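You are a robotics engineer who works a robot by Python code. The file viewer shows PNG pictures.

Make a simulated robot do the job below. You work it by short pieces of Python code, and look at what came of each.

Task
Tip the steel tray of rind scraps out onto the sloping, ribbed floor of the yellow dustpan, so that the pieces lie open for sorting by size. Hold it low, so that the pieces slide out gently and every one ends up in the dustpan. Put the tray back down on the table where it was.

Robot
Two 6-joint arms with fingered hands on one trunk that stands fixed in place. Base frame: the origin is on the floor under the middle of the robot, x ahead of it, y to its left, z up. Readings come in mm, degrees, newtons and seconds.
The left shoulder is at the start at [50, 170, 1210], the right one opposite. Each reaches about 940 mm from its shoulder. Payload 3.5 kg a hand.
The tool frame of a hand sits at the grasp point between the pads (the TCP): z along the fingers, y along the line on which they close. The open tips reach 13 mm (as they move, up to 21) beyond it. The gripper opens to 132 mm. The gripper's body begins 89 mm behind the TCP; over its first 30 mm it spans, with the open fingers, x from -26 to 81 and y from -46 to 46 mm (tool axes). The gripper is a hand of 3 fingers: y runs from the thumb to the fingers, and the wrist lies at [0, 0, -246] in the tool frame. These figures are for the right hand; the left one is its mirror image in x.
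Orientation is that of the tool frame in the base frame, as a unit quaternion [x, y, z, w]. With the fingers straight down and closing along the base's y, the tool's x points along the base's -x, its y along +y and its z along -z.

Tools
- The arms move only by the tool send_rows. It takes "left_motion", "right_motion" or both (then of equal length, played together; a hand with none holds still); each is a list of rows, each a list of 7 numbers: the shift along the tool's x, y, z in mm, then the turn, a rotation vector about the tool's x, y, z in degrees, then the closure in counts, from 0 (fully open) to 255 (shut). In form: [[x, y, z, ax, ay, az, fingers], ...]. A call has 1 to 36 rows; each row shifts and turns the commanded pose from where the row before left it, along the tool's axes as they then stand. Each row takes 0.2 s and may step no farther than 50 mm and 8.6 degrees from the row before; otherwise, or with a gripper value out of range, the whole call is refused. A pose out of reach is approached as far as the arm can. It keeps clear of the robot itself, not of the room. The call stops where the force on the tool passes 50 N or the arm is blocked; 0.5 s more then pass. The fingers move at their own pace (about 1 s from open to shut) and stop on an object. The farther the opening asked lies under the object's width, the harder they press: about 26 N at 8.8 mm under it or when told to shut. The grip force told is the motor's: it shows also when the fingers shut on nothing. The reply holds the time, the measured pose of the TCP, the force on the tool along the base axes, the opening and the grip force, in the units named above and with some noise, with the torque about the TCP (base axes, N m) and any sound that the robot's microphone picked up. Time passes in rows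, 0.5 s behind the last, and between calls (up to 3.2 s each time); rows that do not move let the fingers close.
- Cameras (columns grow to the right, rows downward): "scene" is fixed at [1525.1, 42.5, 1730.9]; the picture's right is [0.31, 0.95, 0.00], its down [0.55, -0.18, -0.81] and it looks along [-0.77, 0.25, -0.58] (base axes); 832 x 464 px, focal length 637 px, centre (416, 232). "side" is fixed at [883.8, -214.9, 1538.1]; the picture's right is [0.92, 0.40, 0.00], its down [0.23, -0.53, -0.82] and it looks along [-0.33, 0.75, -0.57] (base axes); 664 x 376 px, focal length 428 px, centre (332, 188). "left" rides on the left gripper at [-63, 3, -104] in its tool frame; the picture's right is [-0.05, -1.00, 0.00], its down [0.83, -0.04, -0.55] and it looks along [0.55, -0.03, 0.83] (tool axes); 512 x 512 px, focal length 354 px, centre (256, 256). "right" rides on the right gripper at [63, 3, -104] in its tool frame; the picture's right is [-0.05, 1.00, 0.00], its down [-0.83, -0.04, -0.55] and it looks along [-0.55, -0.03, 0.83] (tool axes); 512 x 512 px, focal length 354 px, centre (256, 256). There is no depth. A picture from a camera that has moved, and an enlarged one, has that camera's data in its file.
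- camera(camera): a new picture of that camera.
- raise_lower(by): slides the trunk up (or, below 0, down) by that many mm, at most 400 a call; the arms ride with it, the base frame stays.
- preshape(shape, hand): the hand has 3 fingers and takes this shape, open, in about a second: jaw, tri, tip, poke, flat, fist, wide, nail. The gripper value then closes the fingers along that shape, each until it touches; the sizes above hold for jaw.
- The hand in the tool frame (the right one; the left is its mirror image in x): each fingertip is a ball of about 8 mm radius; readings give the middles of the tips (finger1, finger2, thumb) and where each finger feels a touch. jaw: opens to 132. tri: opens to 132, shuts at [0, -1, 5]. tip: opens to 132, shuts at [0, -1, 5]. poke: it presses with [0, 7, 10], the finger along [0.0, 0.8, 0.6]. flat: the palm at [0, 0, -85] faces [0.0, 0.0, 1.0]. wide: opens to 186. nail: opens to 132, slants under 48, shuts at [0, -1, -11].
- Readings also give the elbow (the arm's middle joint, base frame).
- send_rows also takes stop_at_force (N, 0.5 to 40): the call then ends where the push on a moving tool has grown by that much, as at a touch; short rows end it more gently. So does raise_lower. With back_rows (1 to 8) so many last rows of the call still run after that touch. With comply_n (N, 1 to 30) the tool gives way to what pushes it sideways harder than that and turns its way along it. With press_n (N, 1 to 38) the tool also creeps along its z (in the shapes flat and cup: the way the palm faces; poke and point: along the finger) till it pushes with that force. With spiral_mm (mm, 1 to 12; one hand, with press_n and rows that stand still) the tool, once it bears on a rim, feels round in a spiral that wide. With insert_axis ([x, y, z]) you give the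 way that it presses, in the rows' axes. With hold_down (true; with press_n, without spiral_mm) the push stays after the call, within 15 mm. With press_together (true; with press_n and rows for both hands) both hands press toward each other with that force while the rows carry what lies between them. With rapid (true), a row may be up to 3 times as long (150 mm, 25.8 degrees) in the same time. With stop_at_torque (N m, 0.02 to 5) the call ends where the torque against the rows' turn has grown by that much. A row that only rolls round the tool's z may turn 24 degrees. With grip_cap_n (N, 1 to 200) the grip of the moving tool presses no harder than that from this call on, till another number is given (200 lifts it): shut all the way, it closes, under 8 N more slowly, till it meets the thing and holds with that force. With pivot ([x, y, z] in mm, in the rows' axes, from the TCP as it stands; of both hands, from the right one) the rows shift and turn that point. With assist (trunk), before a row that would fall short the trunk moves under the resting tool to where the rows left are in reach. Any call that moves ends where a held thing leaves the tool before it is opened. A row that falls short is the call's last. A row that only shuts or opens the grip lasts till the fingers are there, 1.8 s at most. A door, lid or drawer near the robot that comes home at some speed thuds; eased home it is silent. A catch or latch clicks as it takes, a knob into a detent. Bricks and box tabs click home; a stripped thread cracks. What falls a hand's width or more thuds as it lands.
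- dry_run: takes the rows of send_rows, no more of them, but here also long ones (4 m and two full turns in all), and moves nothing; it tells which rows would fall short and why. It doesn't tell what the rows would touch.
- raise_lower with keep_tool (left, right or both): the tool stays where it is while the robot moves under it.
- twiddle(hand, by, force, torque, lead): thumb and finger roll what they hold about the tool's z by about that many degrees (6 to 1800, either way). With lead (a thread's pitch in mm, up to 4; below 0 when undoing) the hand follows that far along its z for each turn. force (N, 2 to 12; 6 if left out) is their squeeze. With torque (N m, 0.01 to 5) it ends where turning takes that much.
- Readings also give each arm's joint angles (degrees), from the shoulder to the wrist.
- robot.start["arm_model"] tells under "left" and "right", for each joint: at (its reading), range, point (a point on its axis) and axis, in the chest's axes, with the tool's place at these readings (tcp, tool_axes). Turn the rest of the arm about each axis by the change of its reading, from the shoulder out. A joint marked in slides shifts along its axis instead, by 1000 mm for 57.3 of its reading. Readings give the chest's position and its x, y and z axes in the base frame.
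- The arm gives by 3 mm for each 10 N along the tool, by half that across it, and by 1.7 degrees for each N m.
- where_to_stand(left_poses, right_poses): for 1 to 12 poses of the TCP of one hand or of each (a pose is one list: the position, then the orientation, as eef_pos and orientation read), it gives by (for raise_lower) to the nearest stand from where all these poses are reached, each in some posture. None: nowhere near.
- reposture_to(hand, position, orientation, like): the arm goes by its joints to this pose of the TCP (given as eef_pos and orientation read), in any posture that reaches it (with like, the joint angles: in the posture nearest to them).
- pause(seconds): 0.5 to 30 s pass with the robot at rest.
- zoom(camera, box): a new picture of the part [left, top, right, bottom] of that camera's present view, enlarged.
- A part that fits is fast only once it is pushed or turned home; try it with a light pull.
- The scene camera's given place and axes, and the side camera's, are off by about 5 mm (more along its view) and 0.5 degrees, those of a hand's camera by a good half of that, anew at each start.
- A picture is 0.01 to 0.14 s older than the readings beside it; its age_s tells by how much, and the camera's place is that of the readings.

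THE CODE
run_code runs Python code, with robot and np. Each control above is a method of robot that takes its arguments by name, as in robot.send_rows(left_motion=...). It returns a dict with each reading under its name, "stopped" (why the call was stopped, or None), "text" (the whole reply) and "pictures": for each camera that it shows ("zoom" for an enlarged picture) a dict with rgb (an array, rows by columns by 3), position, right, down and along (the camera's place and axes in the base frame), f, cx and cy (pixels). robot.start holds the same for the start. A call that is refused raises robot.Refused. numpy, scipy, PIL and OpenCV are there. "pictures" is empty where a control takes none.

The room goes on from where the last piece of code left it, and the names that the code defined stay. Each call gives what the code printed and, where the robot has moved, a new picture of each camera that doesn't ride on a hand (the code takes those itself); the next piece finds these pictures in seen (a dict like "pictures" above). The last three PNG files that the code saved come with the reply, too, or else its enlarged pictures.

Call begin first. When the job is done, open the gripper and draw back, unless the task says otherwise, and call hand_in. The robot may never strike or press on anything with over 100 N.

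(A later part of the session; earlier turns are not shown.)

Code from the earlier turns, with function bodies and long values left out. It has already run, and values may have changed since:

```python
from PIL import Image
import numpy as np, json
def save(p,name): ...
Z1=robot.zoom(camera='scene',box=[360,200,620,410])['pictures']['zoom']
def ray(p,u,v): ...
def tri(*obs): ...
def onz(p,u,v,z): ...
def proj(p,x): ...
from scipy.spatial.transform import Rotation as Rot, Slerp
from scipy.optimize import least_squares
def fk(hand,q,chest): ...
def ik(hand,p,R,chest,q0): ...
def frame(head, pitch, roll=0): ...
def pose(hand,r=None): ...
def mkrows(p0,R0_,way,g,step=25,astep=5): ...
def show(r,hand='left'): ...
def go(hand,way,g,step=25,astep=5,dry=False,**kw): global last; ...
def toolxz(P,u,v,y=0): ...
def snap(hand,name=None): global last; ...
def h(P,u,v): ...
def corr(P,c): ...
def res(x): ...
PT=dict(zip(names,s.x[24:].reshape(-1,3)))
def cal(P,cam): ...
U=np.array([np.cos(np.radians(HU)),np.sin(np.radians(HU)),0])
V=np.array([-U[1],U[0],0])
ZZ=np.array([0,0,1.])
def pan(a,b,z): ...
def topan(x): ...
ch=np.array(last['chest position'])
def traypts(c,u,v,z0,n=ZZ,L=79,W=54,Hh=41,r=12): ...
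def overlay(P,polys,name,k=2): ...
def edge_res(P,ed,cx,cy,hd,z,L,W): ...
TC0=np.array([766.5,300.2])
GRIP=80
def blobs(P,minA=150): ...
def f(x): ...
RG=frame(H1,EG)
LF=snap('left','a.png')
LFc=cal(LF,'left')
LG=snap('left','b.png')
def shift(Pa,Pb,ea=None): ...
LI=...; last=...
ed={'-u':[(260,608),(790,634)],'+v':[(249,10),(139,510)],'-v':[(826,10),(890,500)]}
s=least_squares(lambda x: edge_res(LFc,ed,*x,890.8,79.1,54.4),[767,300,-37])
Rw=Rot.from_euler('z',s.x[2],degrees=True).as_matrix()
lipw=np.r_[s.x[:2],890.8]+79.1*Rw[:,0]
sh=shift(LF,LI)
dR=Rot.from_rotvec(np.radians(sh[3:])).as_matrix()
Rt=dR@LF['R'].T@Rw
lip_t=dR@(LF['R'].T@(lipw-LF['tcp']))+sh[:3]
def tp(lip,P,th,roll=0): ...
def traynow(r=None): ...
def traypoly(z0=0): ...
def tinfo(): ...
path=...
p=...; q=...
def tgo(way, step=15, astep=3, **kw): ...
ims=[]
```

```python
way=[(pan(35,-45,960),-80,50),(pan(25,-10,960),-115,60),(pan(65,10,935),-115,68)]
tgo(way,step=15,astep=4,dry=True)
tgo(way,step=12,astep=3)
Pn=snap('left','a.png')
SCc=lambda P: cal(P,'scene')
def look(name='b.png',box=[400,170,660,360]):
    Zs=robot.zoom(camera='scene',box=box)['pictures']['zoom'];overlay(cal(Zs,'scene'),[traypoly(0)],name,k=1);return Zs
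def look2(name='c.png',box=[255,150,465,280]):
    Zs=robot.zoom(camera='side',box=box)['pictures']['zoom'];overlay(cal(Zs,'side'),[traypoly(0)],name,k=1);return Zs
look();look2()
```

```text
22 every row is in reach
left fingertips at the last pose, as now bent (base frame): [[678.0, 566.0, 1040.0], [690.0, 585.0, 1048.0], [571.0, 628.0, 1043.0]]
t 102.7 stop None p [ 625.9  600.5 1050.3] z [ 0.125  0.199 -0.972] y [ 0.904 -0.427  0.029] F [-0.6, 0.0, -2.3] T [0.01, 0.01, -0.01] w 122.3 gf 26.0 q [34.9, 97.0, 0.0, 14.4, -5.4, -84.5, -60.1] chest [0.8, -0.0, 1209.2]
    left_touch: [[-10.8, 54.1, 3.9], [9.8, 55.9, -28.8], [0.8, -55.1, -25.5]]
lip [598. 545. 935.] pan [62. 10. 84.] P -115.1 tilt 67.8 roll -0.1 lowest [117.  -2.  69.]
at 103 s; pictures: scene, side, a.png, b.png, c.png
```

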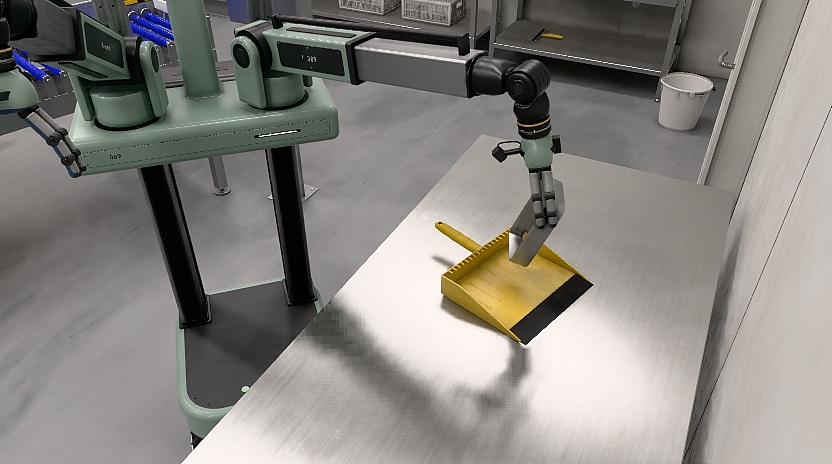

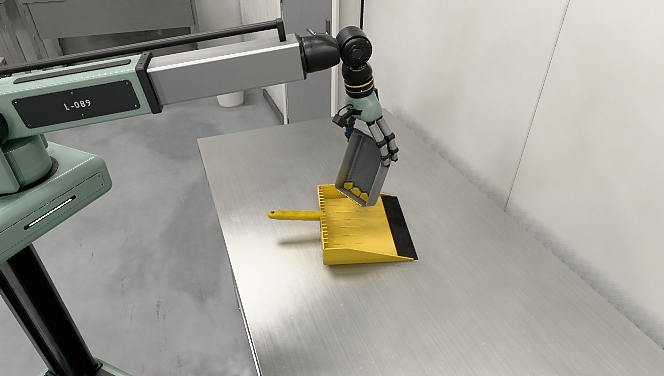

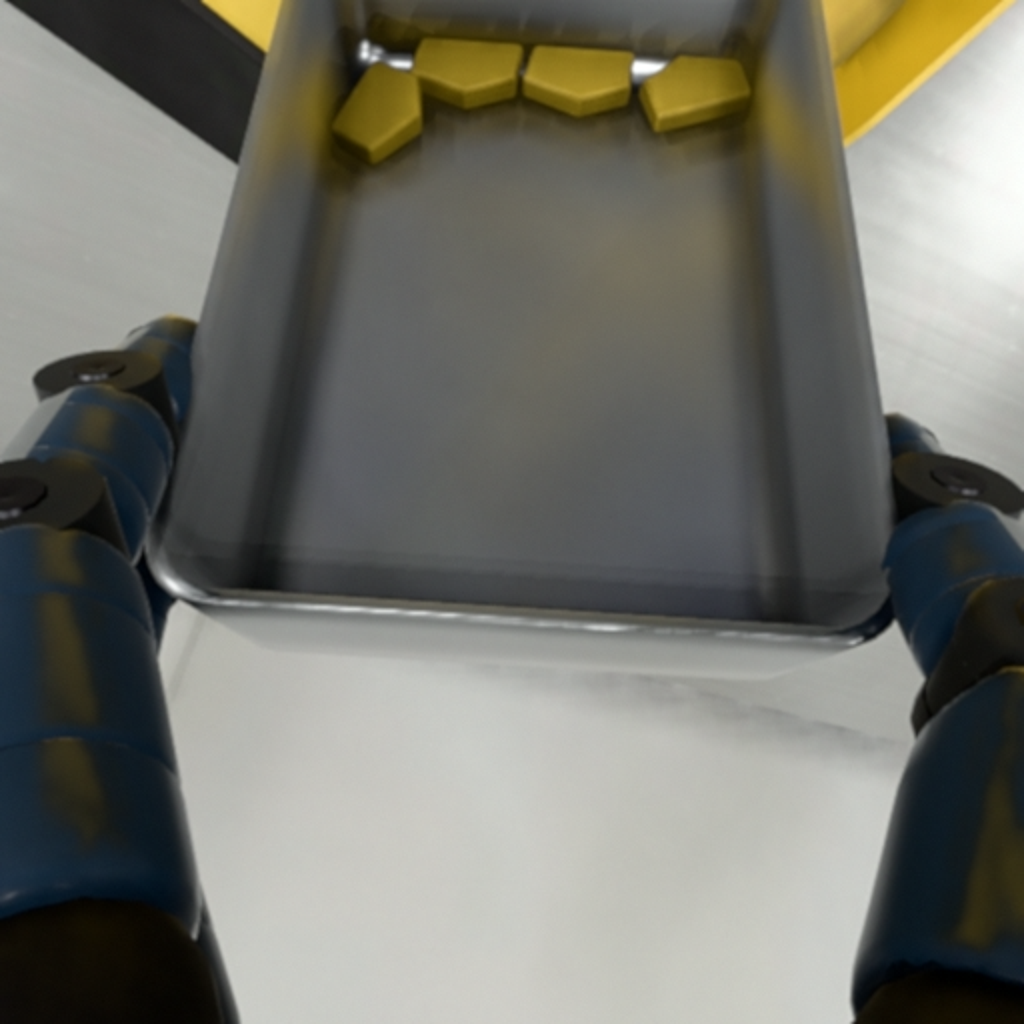

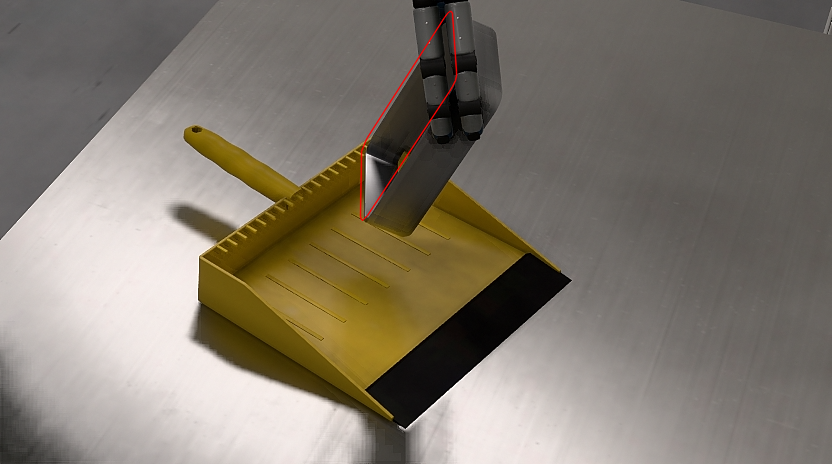

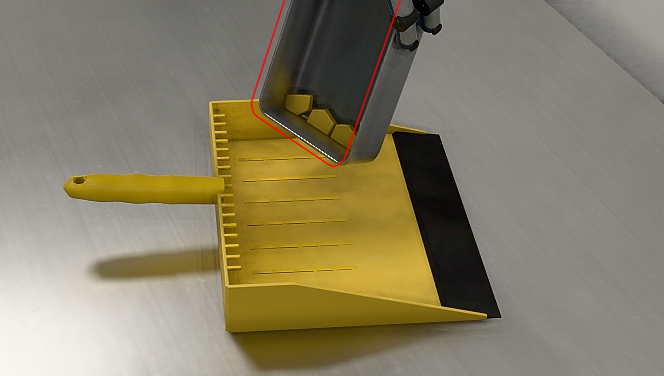

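```python
tgo([(pan(92,15,895),-115,76)],step=8,astep=2)
tgo([(pan(92,15,872),-115,86)],step=4,astep=1.5,stop_at_force=3)
Pn=snap('left','a.png');look();look2()
```

```text
t 104.7 stop None p [ 645.4  602.  1018.2] z [ 0.183  0.325 -0.928] y [ 0.902 -0.432  0.026] F [0.0, -0.6, -2.8] T [-0.05, -0.01, -0.01] w 122.3 gf 26.0 q [32.6, 93.4, 0.0, 13.4, -10.5, -74.1, -56.6] chest [0.8, -0.0, 1209.2]
    left_touch: [[-10.9, 55.5, 4.5], [10.0, 56.7, -27.7], [1.3, -55.2, -26.2]]
lip [624. 562. 895.] pan [94. 13. 44.] P -115.1 tilt 76.1 roll -0.2 lowest [150.   2.  34.]
t 106.6 stop None p [ 632.6  584.3 1001.2] z [ 0.251  0.457 -0.853] y [ 0.9   -0.435  0.031] F [0.6, -0.4, -2.3] T [-0.03, 0.04, 0.0] w 122.3 gf 25.9 q [30.0, 90.2, 0.0, 10.4, -17.7, -63.5, -51.1] chest [0.7, -0.1, 1209.2]
    left_touch: [[-11.1, 54.3, 4.1], [10.0, 56.0, -28.0], [1.0, -55.4, -25.7]]
lip [621. 563. 872.] pan [91. 15. 21.] P -115.1 tilt 85.7 roll 0.2 lowest [98. 73. 18.]
at 107 s; pictures: scene, side, a.png, b.png, c.png
```

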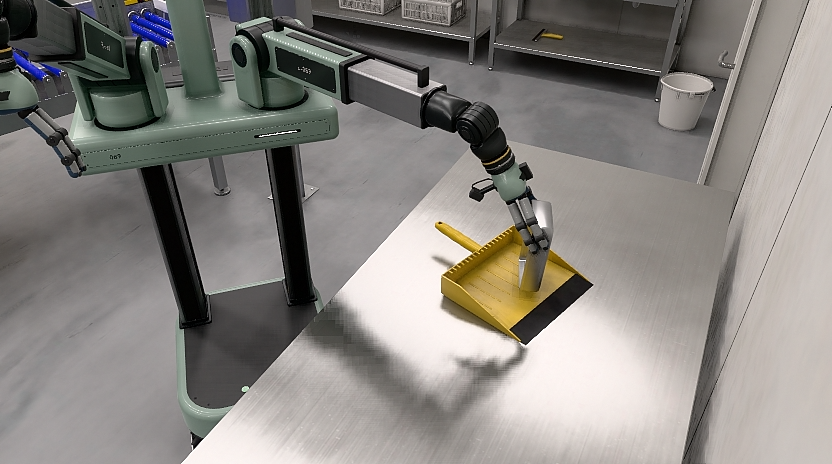

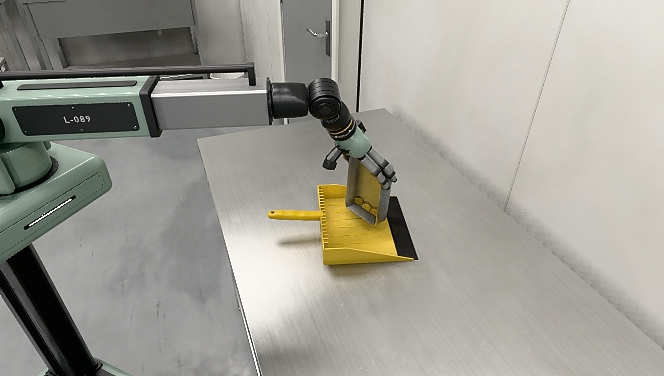

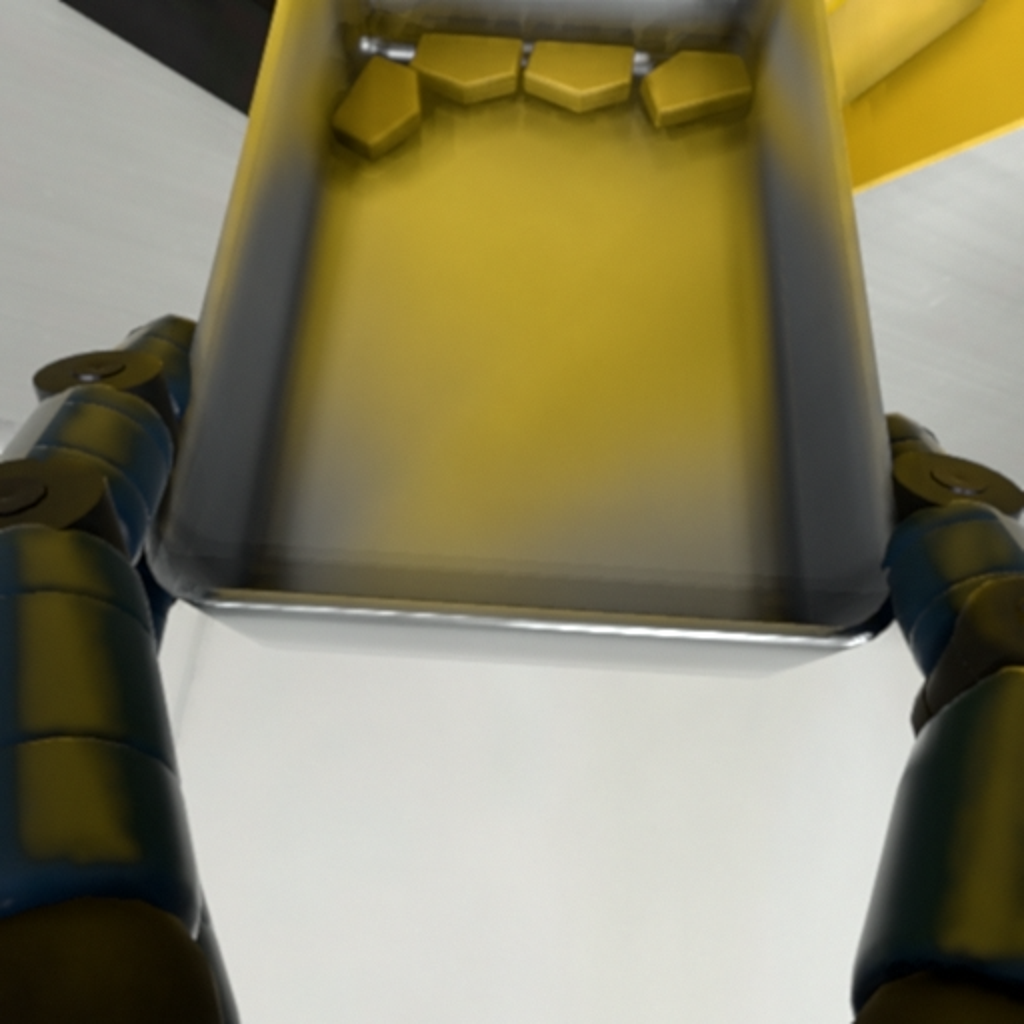

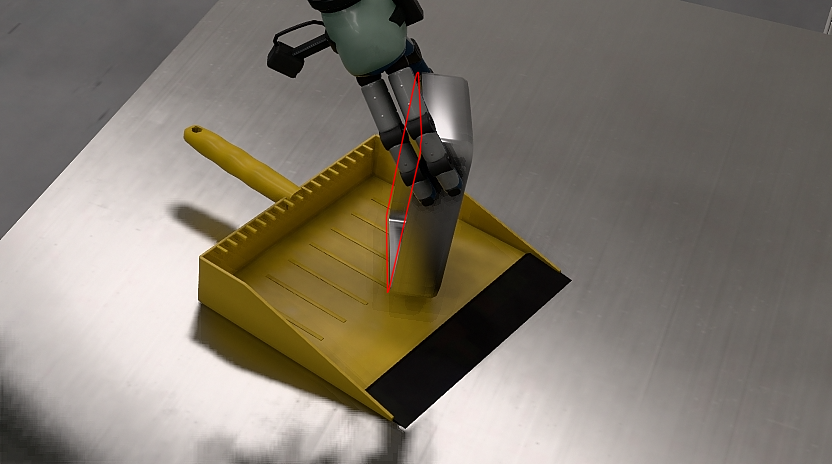

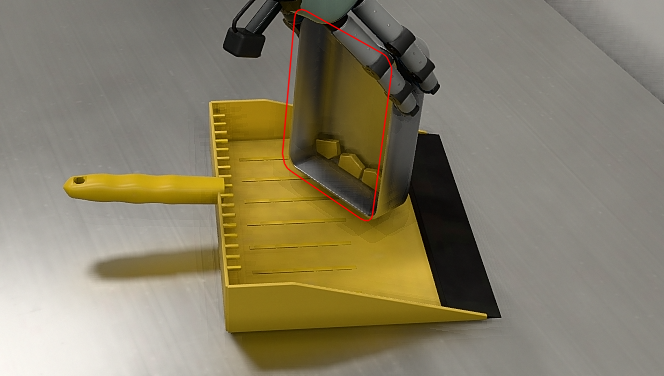

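```python
tgo([(pan(84,12,867),-115,96),(pan(84,12,865),-115,106)],step=4,astep=1.0,stop_at_force=3)
Pn=snap('left','a.png');look();look2()
```

```text
t 112.0 stop None p [608.3 537.2 994.6] z [ 0.355  0.698 -0.621] y [ 0.897 -0.443  0.015] F [-0.2, -1.2, -2.4] T [-0.02, 0.0, 0.01] w 122.3 gf 25.8 q [22.5, 83.0, 0.0, 5.3, -43.2, -48.2, -28.8] chest [0.7, -0.3, 1209.2]
    left_touch: [[-11.3, 55.0, 3.6], [9.8, 55.7, -27.8], [0.6, -54.3, -25.1]]
lip [615. 558. 865.] pan [84. 14. 14.] P -115.0 tilt 105.9 roll -0.4 lowest [109. -20.  14.]
at 112 s; pictures: scene, side, a.png, b.png, c.png
```

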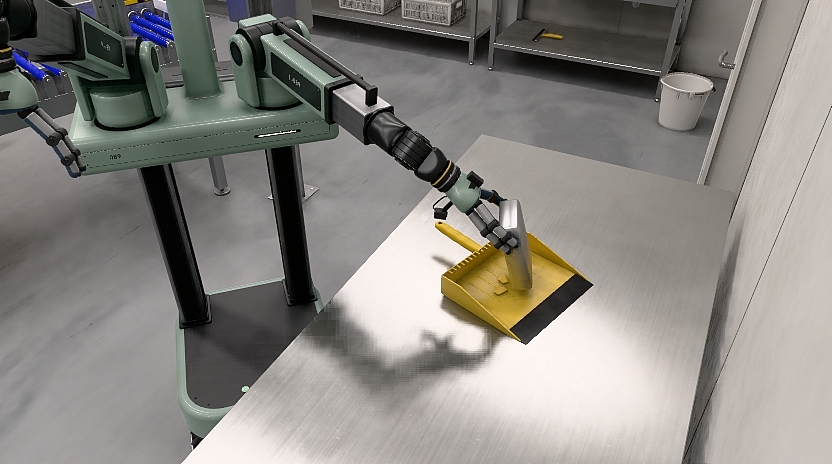

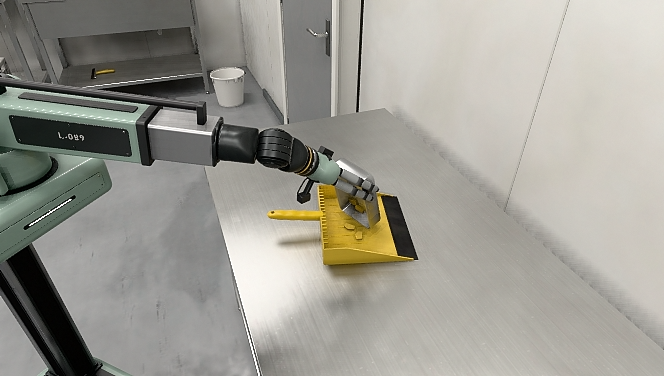

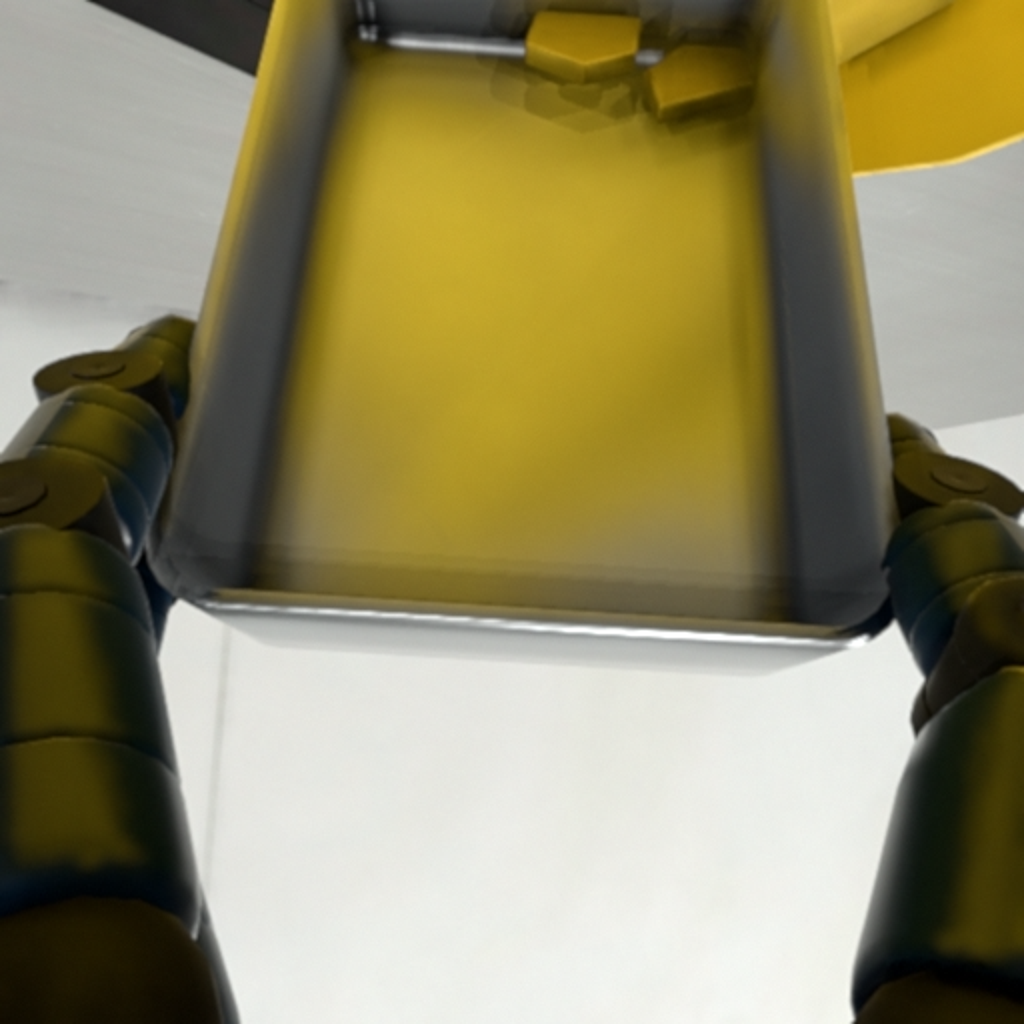

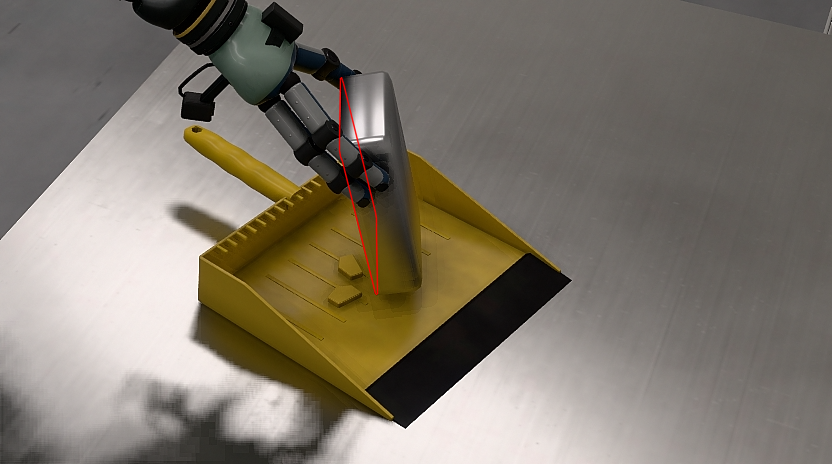

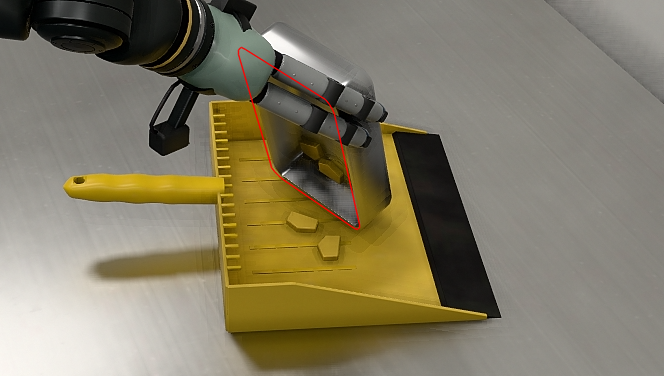

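```python
tgo([(pan(95,32,865),-115,106)],step=4,astep=1.0,stop_at_force=3)
tgo([(pan(95,32,865),-115,117)],step=4,astep=0.8,stop_at_force=3)
last=robot.pause(seconds=1)
Pn=snap('left','a.png');look();look2()
```

```text
t 114.2 stop None p [607.1 558.  994.8] z [ 0.359  0.697 -0.621] y [ 0.897 -0.441  0.024] F [-0.5, 0.1, -1.1] T [-0.07, 0.0, -0.01] w 122.3 gf 25.9 q [24.7, 83.2, 0.0, 5.7, -41.6, -46.5, -31.0] chest [0.6, -0.2, 1209.2]
    left_touch: [[-11.1, 55.3, 4.1], [11.0, 55.8, -26.6], [1.9, -55.4, -25.4]]
lip [615. 579. 866.] pan [93. 32. 15.] P -114.9 tilt 105.9 roll 0.1 lowest [68. 66. 14.]
t 117.4 stop None p [600.1 537.4 987.1] z [ 0.401  0.793 -0.459] y [ 0.896 -0.445  0.014] F [0.0, 0.2, -2.6] T [-0.07, 0.04, -0.02] w 122.3 gf 25.8 q [20.9, 77.4, 0.0, 4.2, -62.9, -42.1, -11.0] chest [0.6, -0.3, 1209.2]
    left_touch: [[-12.0, 55.3, 4.3], [10.2, 55.4, -27.6], [1.0, -54.1, -25.9]]
lip [618. 581. 865.] pan [97. 32. 14.] P -114.9 tilt 117.0 roll -0.2 lowest [122.  -2.  13.]
at 119 s; pictures: scene, side, a.png, b.png, c.png
```

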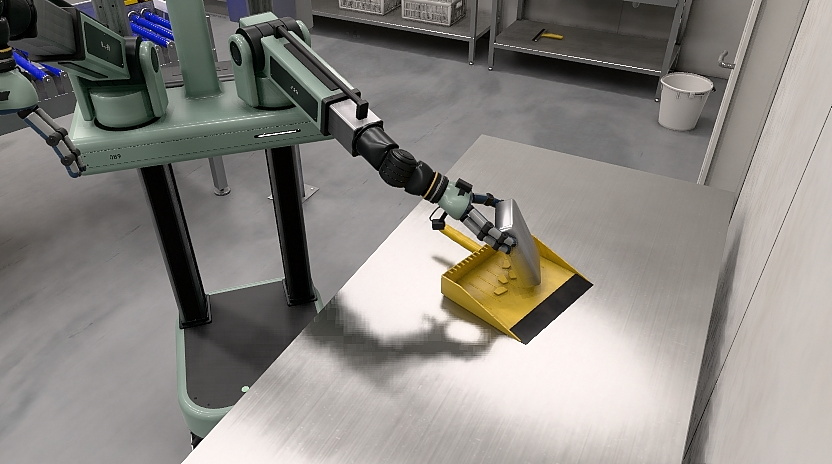

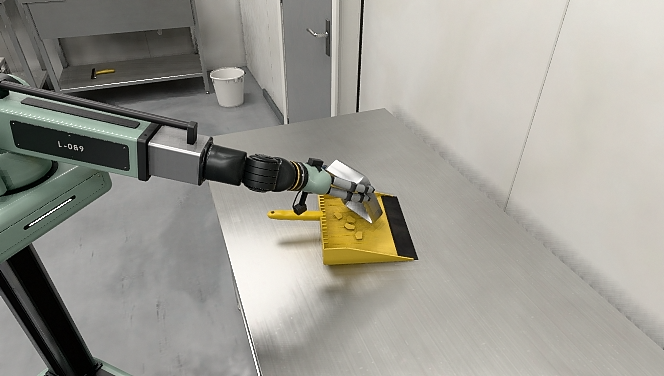

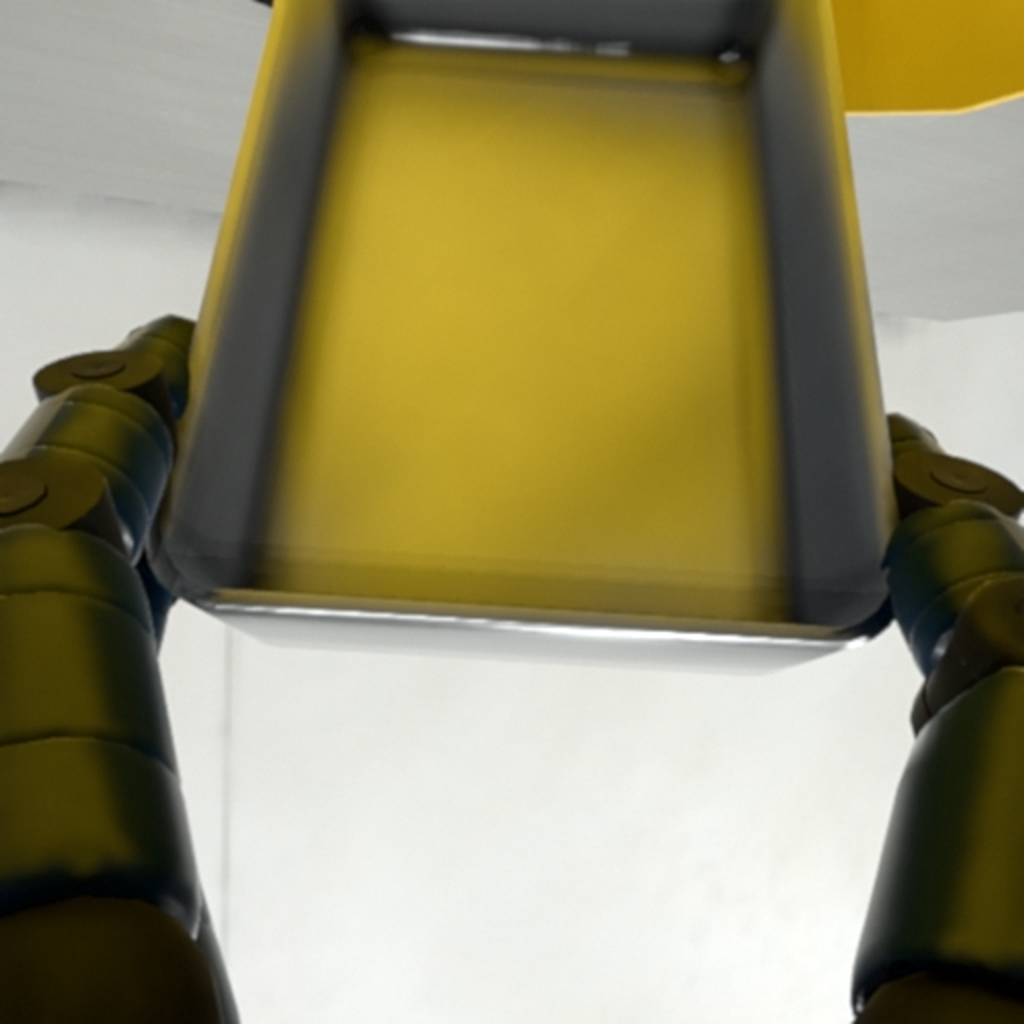

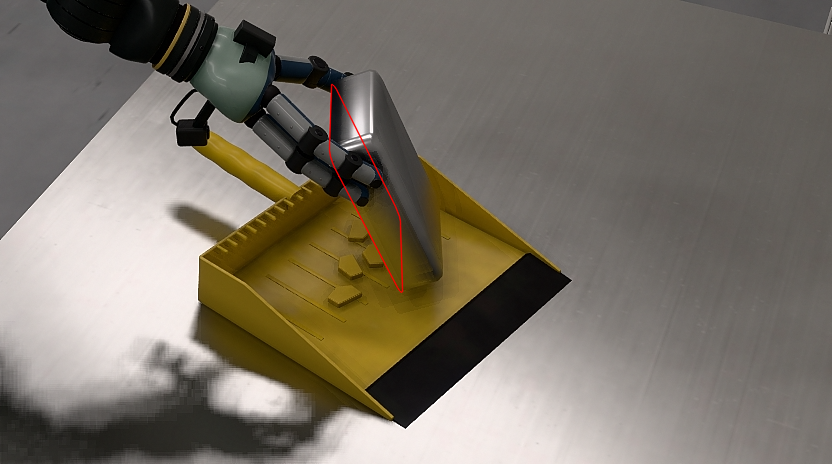

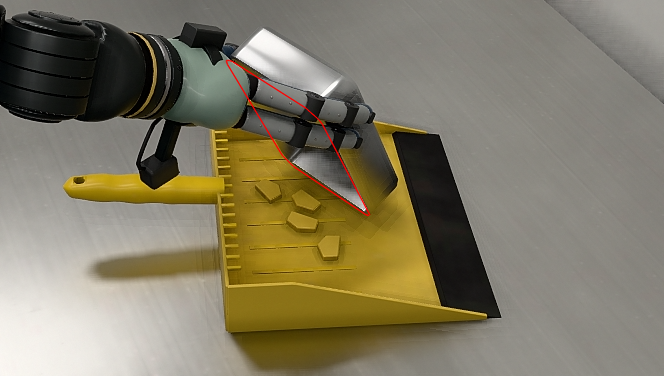

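```python
tgo([(pan(97,32,900),-115,115)],step=7,astep=2)
way=[(pan(85,20,935),-115,90),(pan(65,10,945),-115,68),(pan(25,-10,960),-115,60),(pan(35,-45,960),-80,50),(pan(85,-80,975),-50,30),(pan(110,-150,985),-42,5)]
tgo(way,step=14,astep=3.5)
LIP0=np.r_[TC0,890.8]+79.1*U
if not last['stopped']:
    tgo([(LIP0+90*ZZ,-37,0)],step=14)
    tgo([(LIP0+25*ZZ,-37,0)],step=8)
Pn=snap('left');overlay(cal(Pn,'left'),[traypoly(0)],'a.png');look(box=[345,215,605,405]);look2(box=[255,165,475,376])
```

```text
t 120.8 stop None p [ 602.1  540.8 1024.3] z [ 0.403  0.772 -0.491] y [ 0.893 -0.45   0.025] F [0.5, -0.4, -2.5] T [-0.06, 0.02, 0.02] w 122.3 gf 25.7 q [21.8, 82.5, 0.0, 4.0, -54.8, -43.8, -20.0] chest [0.6, -0.3, 1209.2]
    left_touch: [[-10.8, 54.1, 4.4], [9.7, 56.3, -27.8], [1.2, -54.8, -26.3]]
lip [619. 579. 900.] pan [97. 30. 49.] P -115.4 tilt 114.8 roll 0.4 lowest [72. 64. 49.]
t 131.3 stop None p [619.5 516.4 983.8] z [ 0.588 -0.48  -0.652] y [0.645 0.764 0.02 ] F [0.8, -0.4, -2.2] T [0.04, 0.08, -0.02] w 122.3 gf 25.1 q [47.5, 84.2, 0.0, 12.1, 49.6, -83.7, -3.9] chest [0.6, -0.0, 1209.2]
    left_touch: [[-11.2, 53.4, 3.1], [11.1, 55.7, -26.8], [0.9, -55.1, -24.7]]
lip [716. 428. 986.] pan [ 111. -149.  135.] P -41.6 tilt 5.0 roll 0.1 lowest [  71. -161.   96.]
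t 135.0 stop None p [725.4 332.2 965.7] z [ 0.666 -0.463 -0.584] y [0.583 0.812 0.02 ] F [0.1, 0.3, -2.2] T [0.05, 0.12, 0.01] w 122.3 gf 26.0 q [28.4, 80.3, 0.0, 9.7, 54.8, -62.7, 6.5] chest [0.8, -0.3, 1209.2]
    left_touch: [[-11.0, 53.9, 3.5], [11.6, 56.2, -26.4], [0.4, -54.4, -24.2]]
lip [828. 252. 980.] pan [ 127. -357.  129.] P -37.2 tilt 0.1 roll 0.3 lowest [  76. -373.   88.]
t 137.2 stop None p [728.  333.2 902. ] z [ 0.665 -0.466 -0.583] y [0.581 0.814 0.012] F [0.0, -0.5, -2.3] T [0.07, 0.09, 0.01] w 122.3 gf 25.8 q [28.4, 74.3, 0.0, 10.6, 57.5, -59.7, 1.1] chest [0.8, -0.3, 1209.2]
    left_touch: [[-10.8, 54.0, 2.6], [11.5, 55.5, -26.5], [0.9, -54.2, -25.4]]
lip [831. 253. 916.] pan [ 130. -357.   65.] P -37.1 tilt 0.0 roll -0.2 lowest [ 175. -324.   25.]
at 138 s; pictures: scene, side, a.png, b.png, c.png
```

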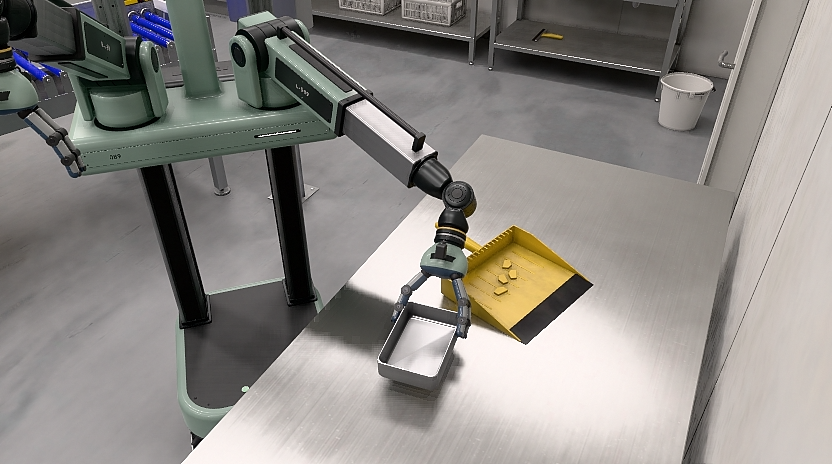

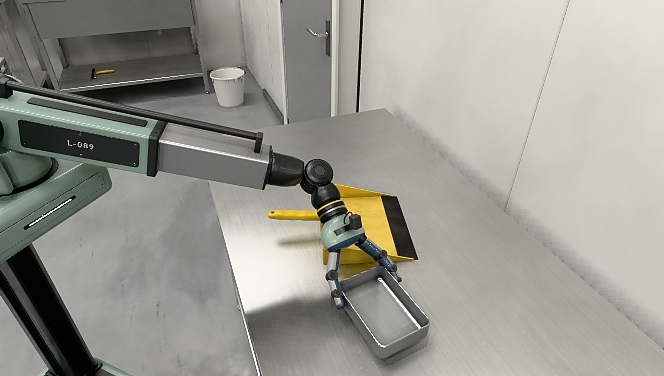

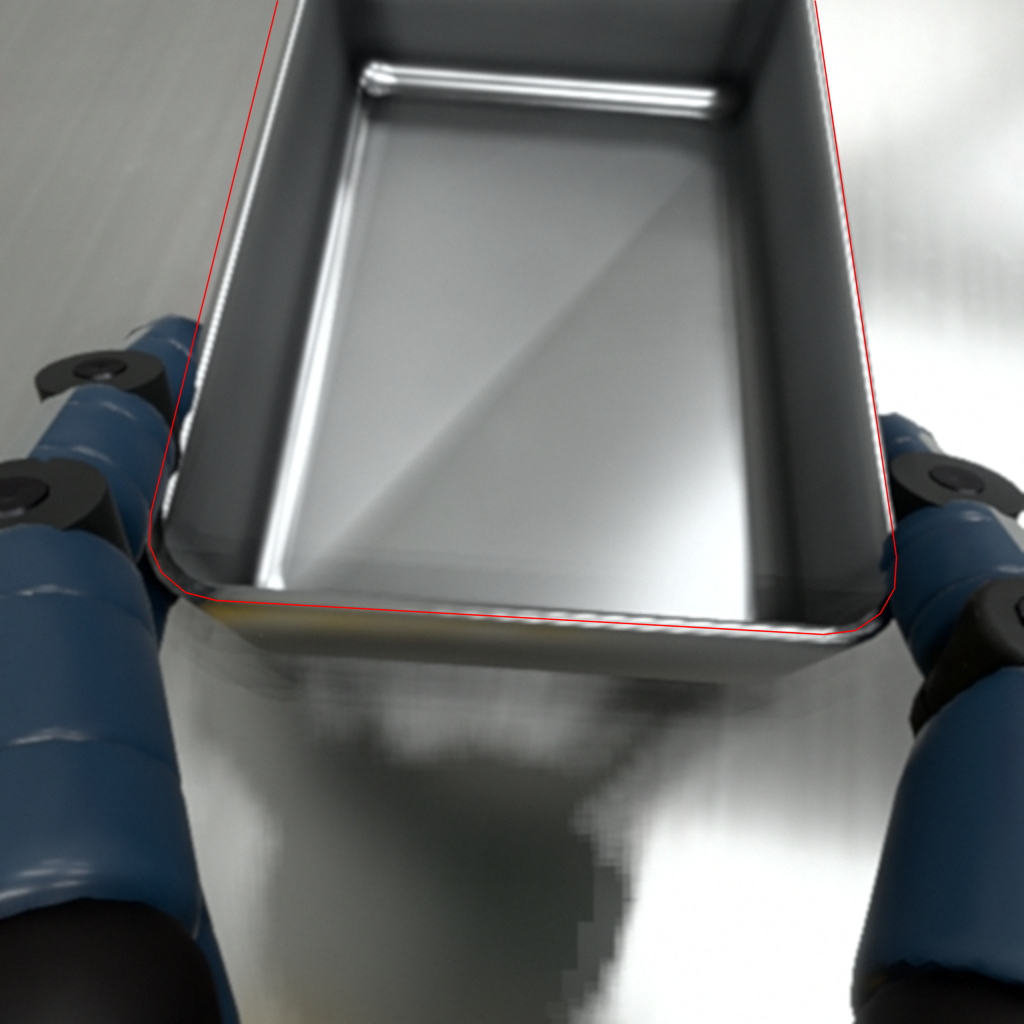

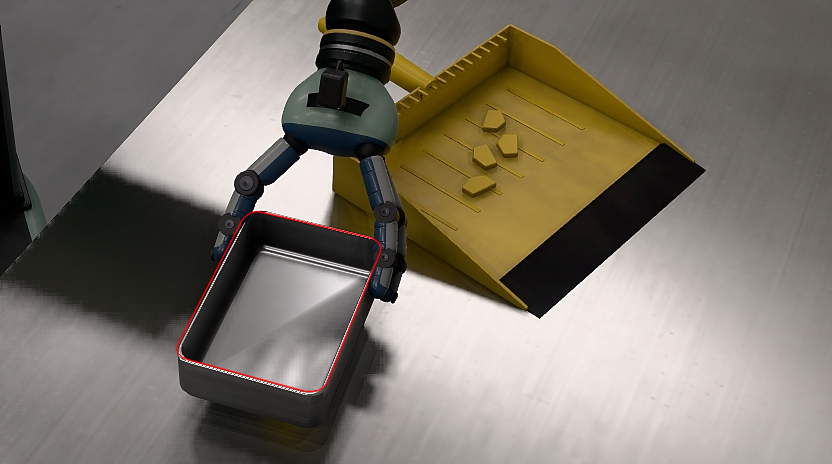

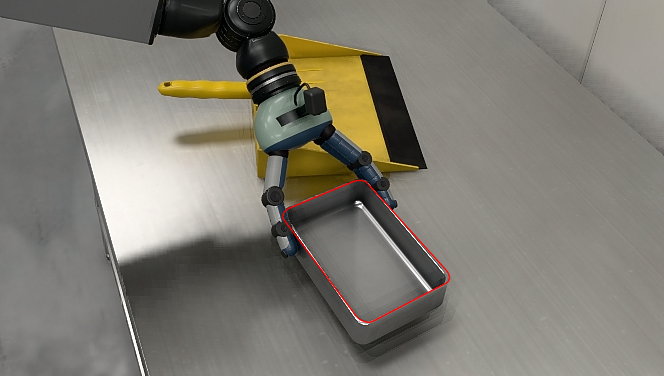

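```python
tgo([(LIP0+12*ZZ,-37,-1.5)],step=3,astep=1)
p,R=pose('left')
go('left',[(p-13*ZZ,R)],GRIP,step=1.2,stop_at_force=3)
last=robot.pause(seconds=1);print(last['left_mean force'],last['left_torque']);tinfo()
```

```text
t 139.2 stop None p [725.6 332.4 884.1] z [ 0.68  -0.474 -0.559] y [0.58  0.814 0.014] F [1.0, 0.0, -2.5] T [0.06, 0.09, 0.03] w 122.3 gf 26.1 q [28.8, 72.2, 0.0, 10.8, 60.4, -58.8, -2.1] chest [0.8, -0.2, 1209.2]
    left_touch: [[-10.2, 53.8, 3.5], [10.7, 55.5, -27.3], [1.9, -53.8, -25.2]]
lip [828. 253. 902.] pan [ 128. -356.   51.] P -37.0 tilt -1.7 roll -0.0 lowest [ 100. -196.    6.]
t 141.5 stop stopped in row 9 (left hand): the force on the tool changed by as much as was asked; the commanded pose now lies on the row's line, as far along as the tool got p [724.7 331.6 877.7] z [ 0.677 -0.477 -0.56 ] y [0.582 0.813 0.01 ] F [0.4, 0.5, 1.2] T [0.04, 0.08, -0.03] w 122.3 gf 26.1 q [28.7, 71.5, 0.0, 10.9, 60.8, -58.4, -2.7] chest [0.6, -0.4, 1209.2]
    left_touch: [[-11.3, 53.9, 3.2], [11.3, 56.1, -27.9], [1.5, -54.1, -25.3]]
[-0.03, 0.08, 0.05] [0.02, 0.05, 0.01]
lip [827. 251. 895.] pan [ 126. -357.   44.] P -37.1 tilt -1.6 roll -0.2 lowest [  99. -197.   -0.]
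at 142 s; pictures: scene, side
```

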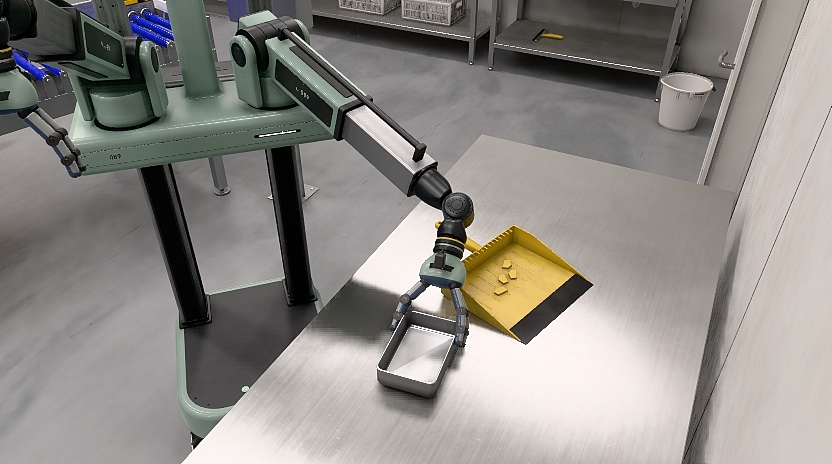

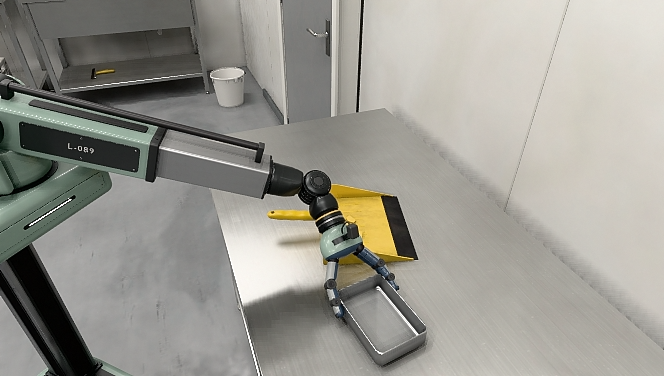

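```python
last=robot.send_rows(left_motion=[[0,0,0,0,0,0,g] for g in (55,45,35,25,10,0,0)]);show(last);print(last.get('left_touch'))
p,R=pose('left')
go('left',[(p-R[:,2]*15+8*ZZ,R),(p-R[:,2]*20+50*ZZ,R)],0,step=5)
go('left',[(p-R[:,2]*20+150*ZZ,R)],0,step=20)
go('left',[((760,300,1060),frame(53,60))],0)
LC2=snap('left');overlay(cal(LC2,'left'),[traypts(np.r_[TC0,0],U,V,890.8,W=54.4)],'a.png')
go('left',[((630,545,1090),frame(28,60))],0)
LA2=snap('left');overlay(cal(LA2,'left'),[[PT[k] for k in ('lipL','lipR','topR','topL')]],'b.png')
go('left',[((480,520,1200),frame(20,80))],0)
Zf=robot.zoom(camera='scene',box=[360,200,620,410])['pictures']['zoom']
Image.fromarray(np.vstack([Z1['rgb'],Zf['rgb']]).astype('uint8')).save('c.png')
```

```text
t 145.0 stop None p [723.9 330.8 879.2] z [ 0.676 -0.48  -0.56 ] y [0.584 0.812 0.009] F [-1.5, 0.5, 2.6] T [-0.09, 0.1, 0.01] w 131.9 gf 0.2 q [28.8, 71.6, 0.0, 10.9, 60.8, -58.7, -2.6] chest [0.3, -0.4, 1209.2]
[[-11.1, 55.0, -3.2], [9.5, 56.0, -26.5], [3.4, -54.8, -26.0]]
t 148.3 stop None p [711.3 339.2 941.4] z [ 0.679 -0.476 -0.559] y [0.581 0.814 0.012] F [-0.1, 0.2, -0.6] T [0.02, 0.01, 0.03] w 131.3 gf 0.2 q [30.2, 77.1, 0.0, 9.5, 58.2, -62.4, 1.8] chest [0.6, -0.4, 1209.2]
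t 149.9 stop None p [ 710.6  341.2 1038.4] z [ 0.679 -0.476 -0.559] y [0.581 0.814 0.012] F [0.1, -0.4, 0.3] T [0.0, -0.02, -0.03] w 131.3 gf 0.0 q [30.3, 86.7, 0.0, 8.7, 54.4, -67.9, 10.6] chest [0.6, -0.3, 1209.2]
t 154.3 stop None p [ 759.8  298.7 1060.2] z [ 0.301  0.405 -0.863] y [-0.797  0.604  0.006] F [0.6, 0.4, 0.0] T [0.0, 0.01, 0.02] w 131.3 gf 0.0 q [2.7, 95.7, 0.0, 12.5, -23.6, -76.6, 141.6] chest [0.7, -0.7, 1209.2]
t 157.7 stop None p [ 632.   546.1 1087.7] z [ 0.445  0.227 -0.866] y [-0.47   0.883 -0.01 ] F [0.6, 0.1, 0.5] T [-0.03, 0.03, 0.0] w 131.3 gf 0.0 q [34.2, 99.1, 0.0, 9.0, 3.8, -69.4, 83.6] chest [0.5, -0.2, 1209.2]
t 160.3 stop None p [ 478.8  520.3 1200.8] z [ 0.163  0.061 -0.985] y [-0.342  0.94   0.002] F [0.0, 0.5, 0.1] T [0.02, -0.01, 0.02] w 131.3 gf 0.1 q [40.8, 114.5, 0.0, 8.3, 3.5, -105.0, 70.3] chest [0.4, -0.2, 1209.2]
at 160 s; pictures: scene, side, a.png, b.png, c.png
```

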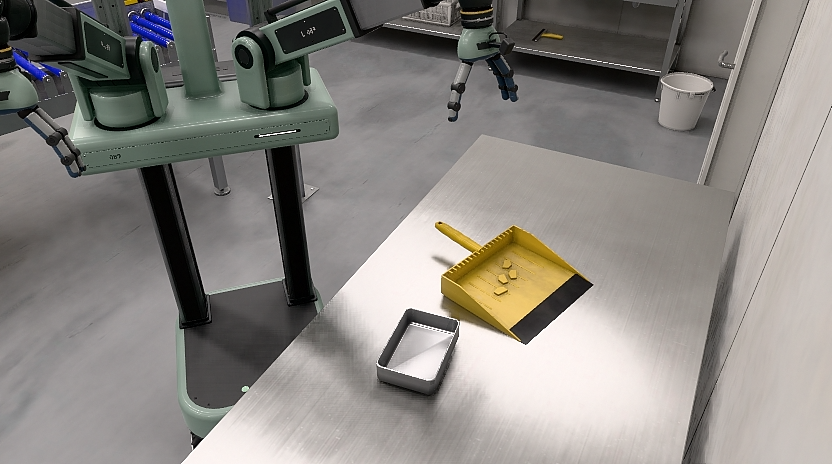

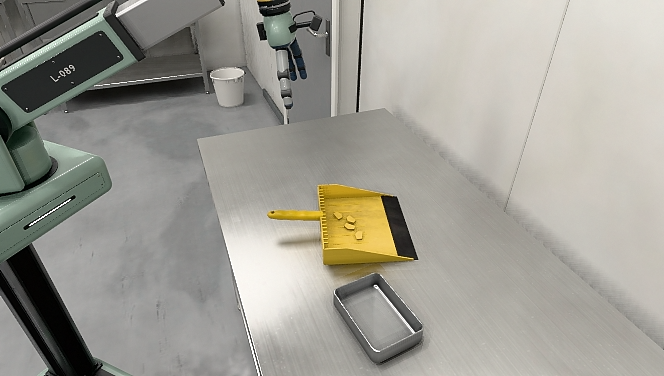

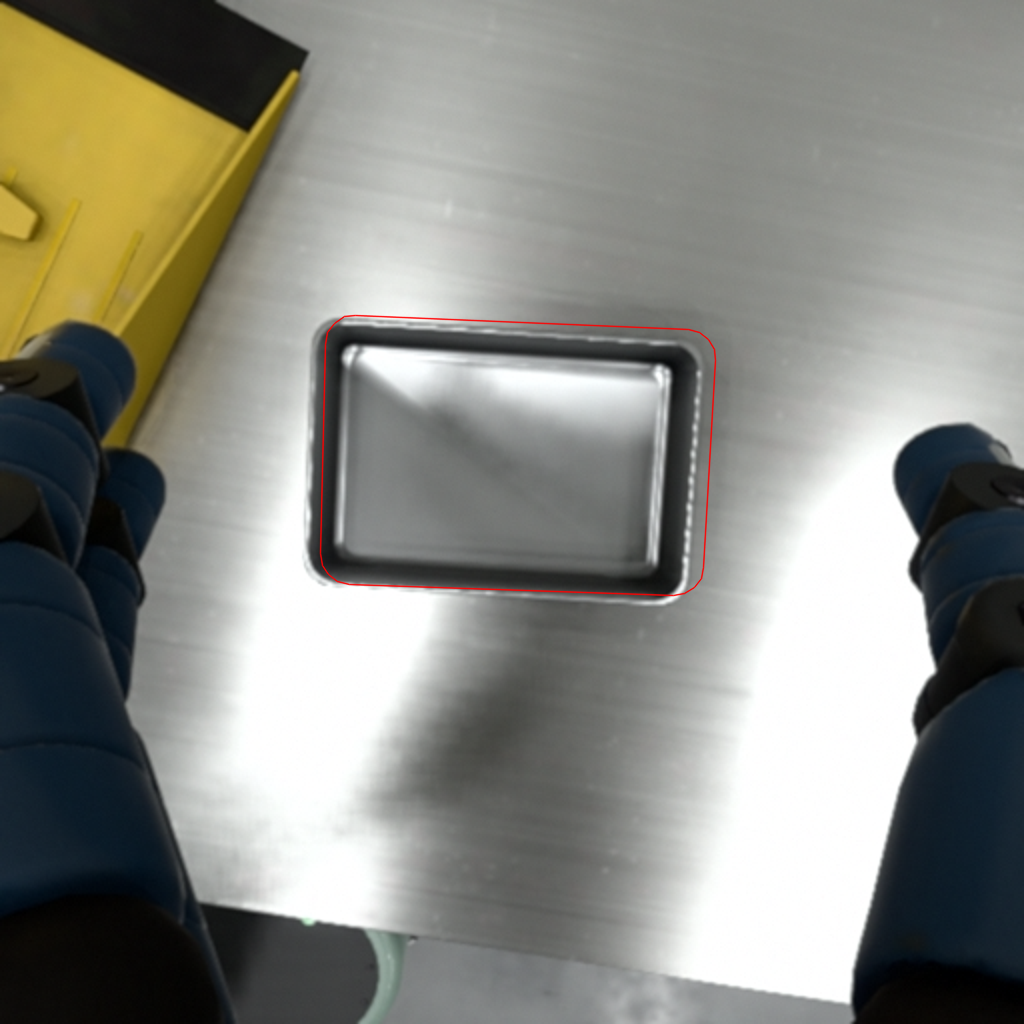

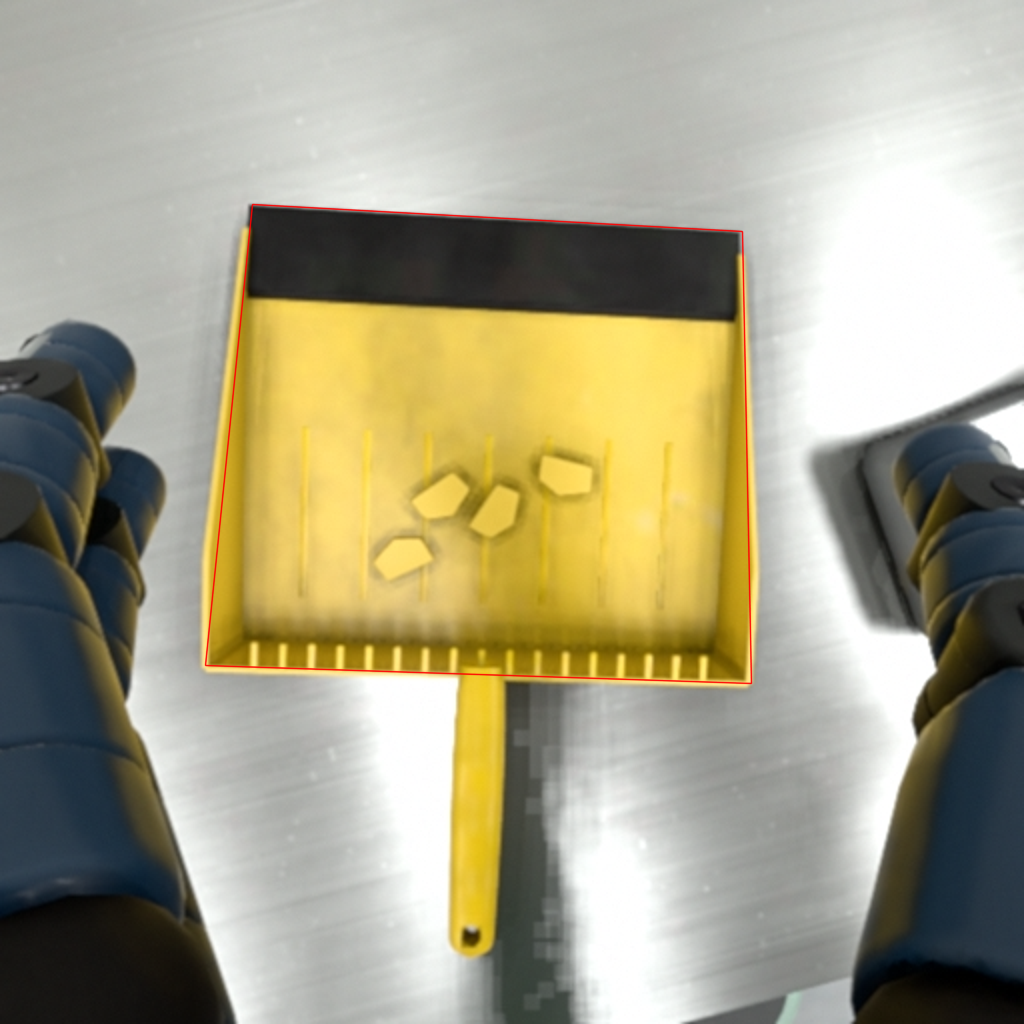

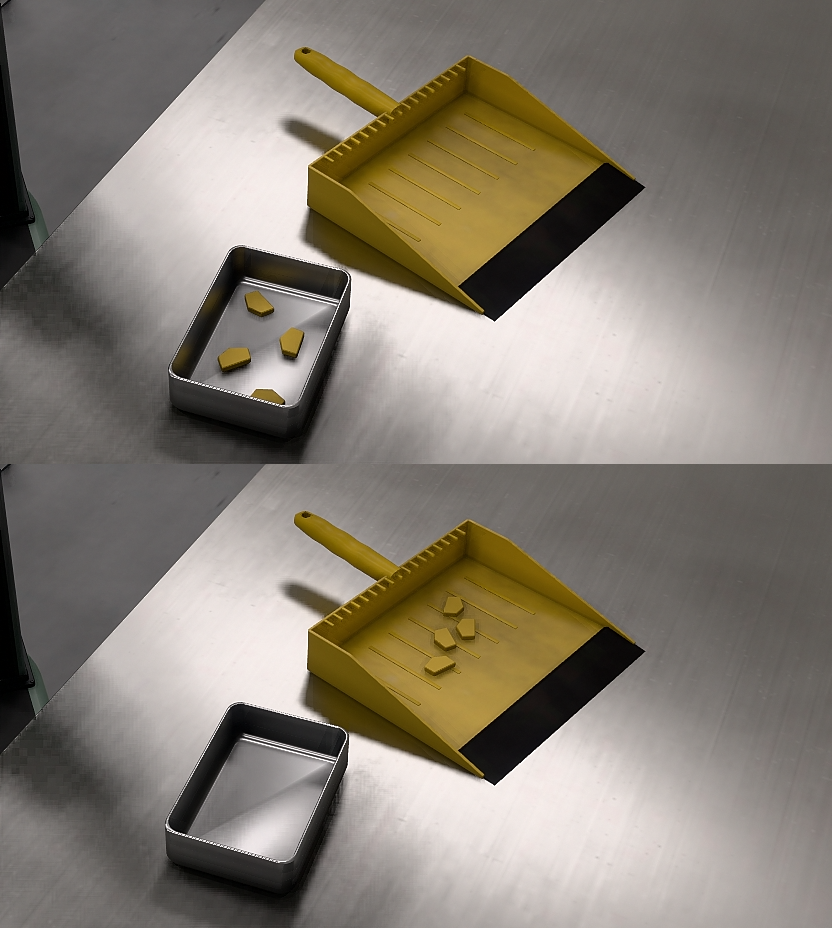

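Request:
hand_in()

```text
Handed in.
```

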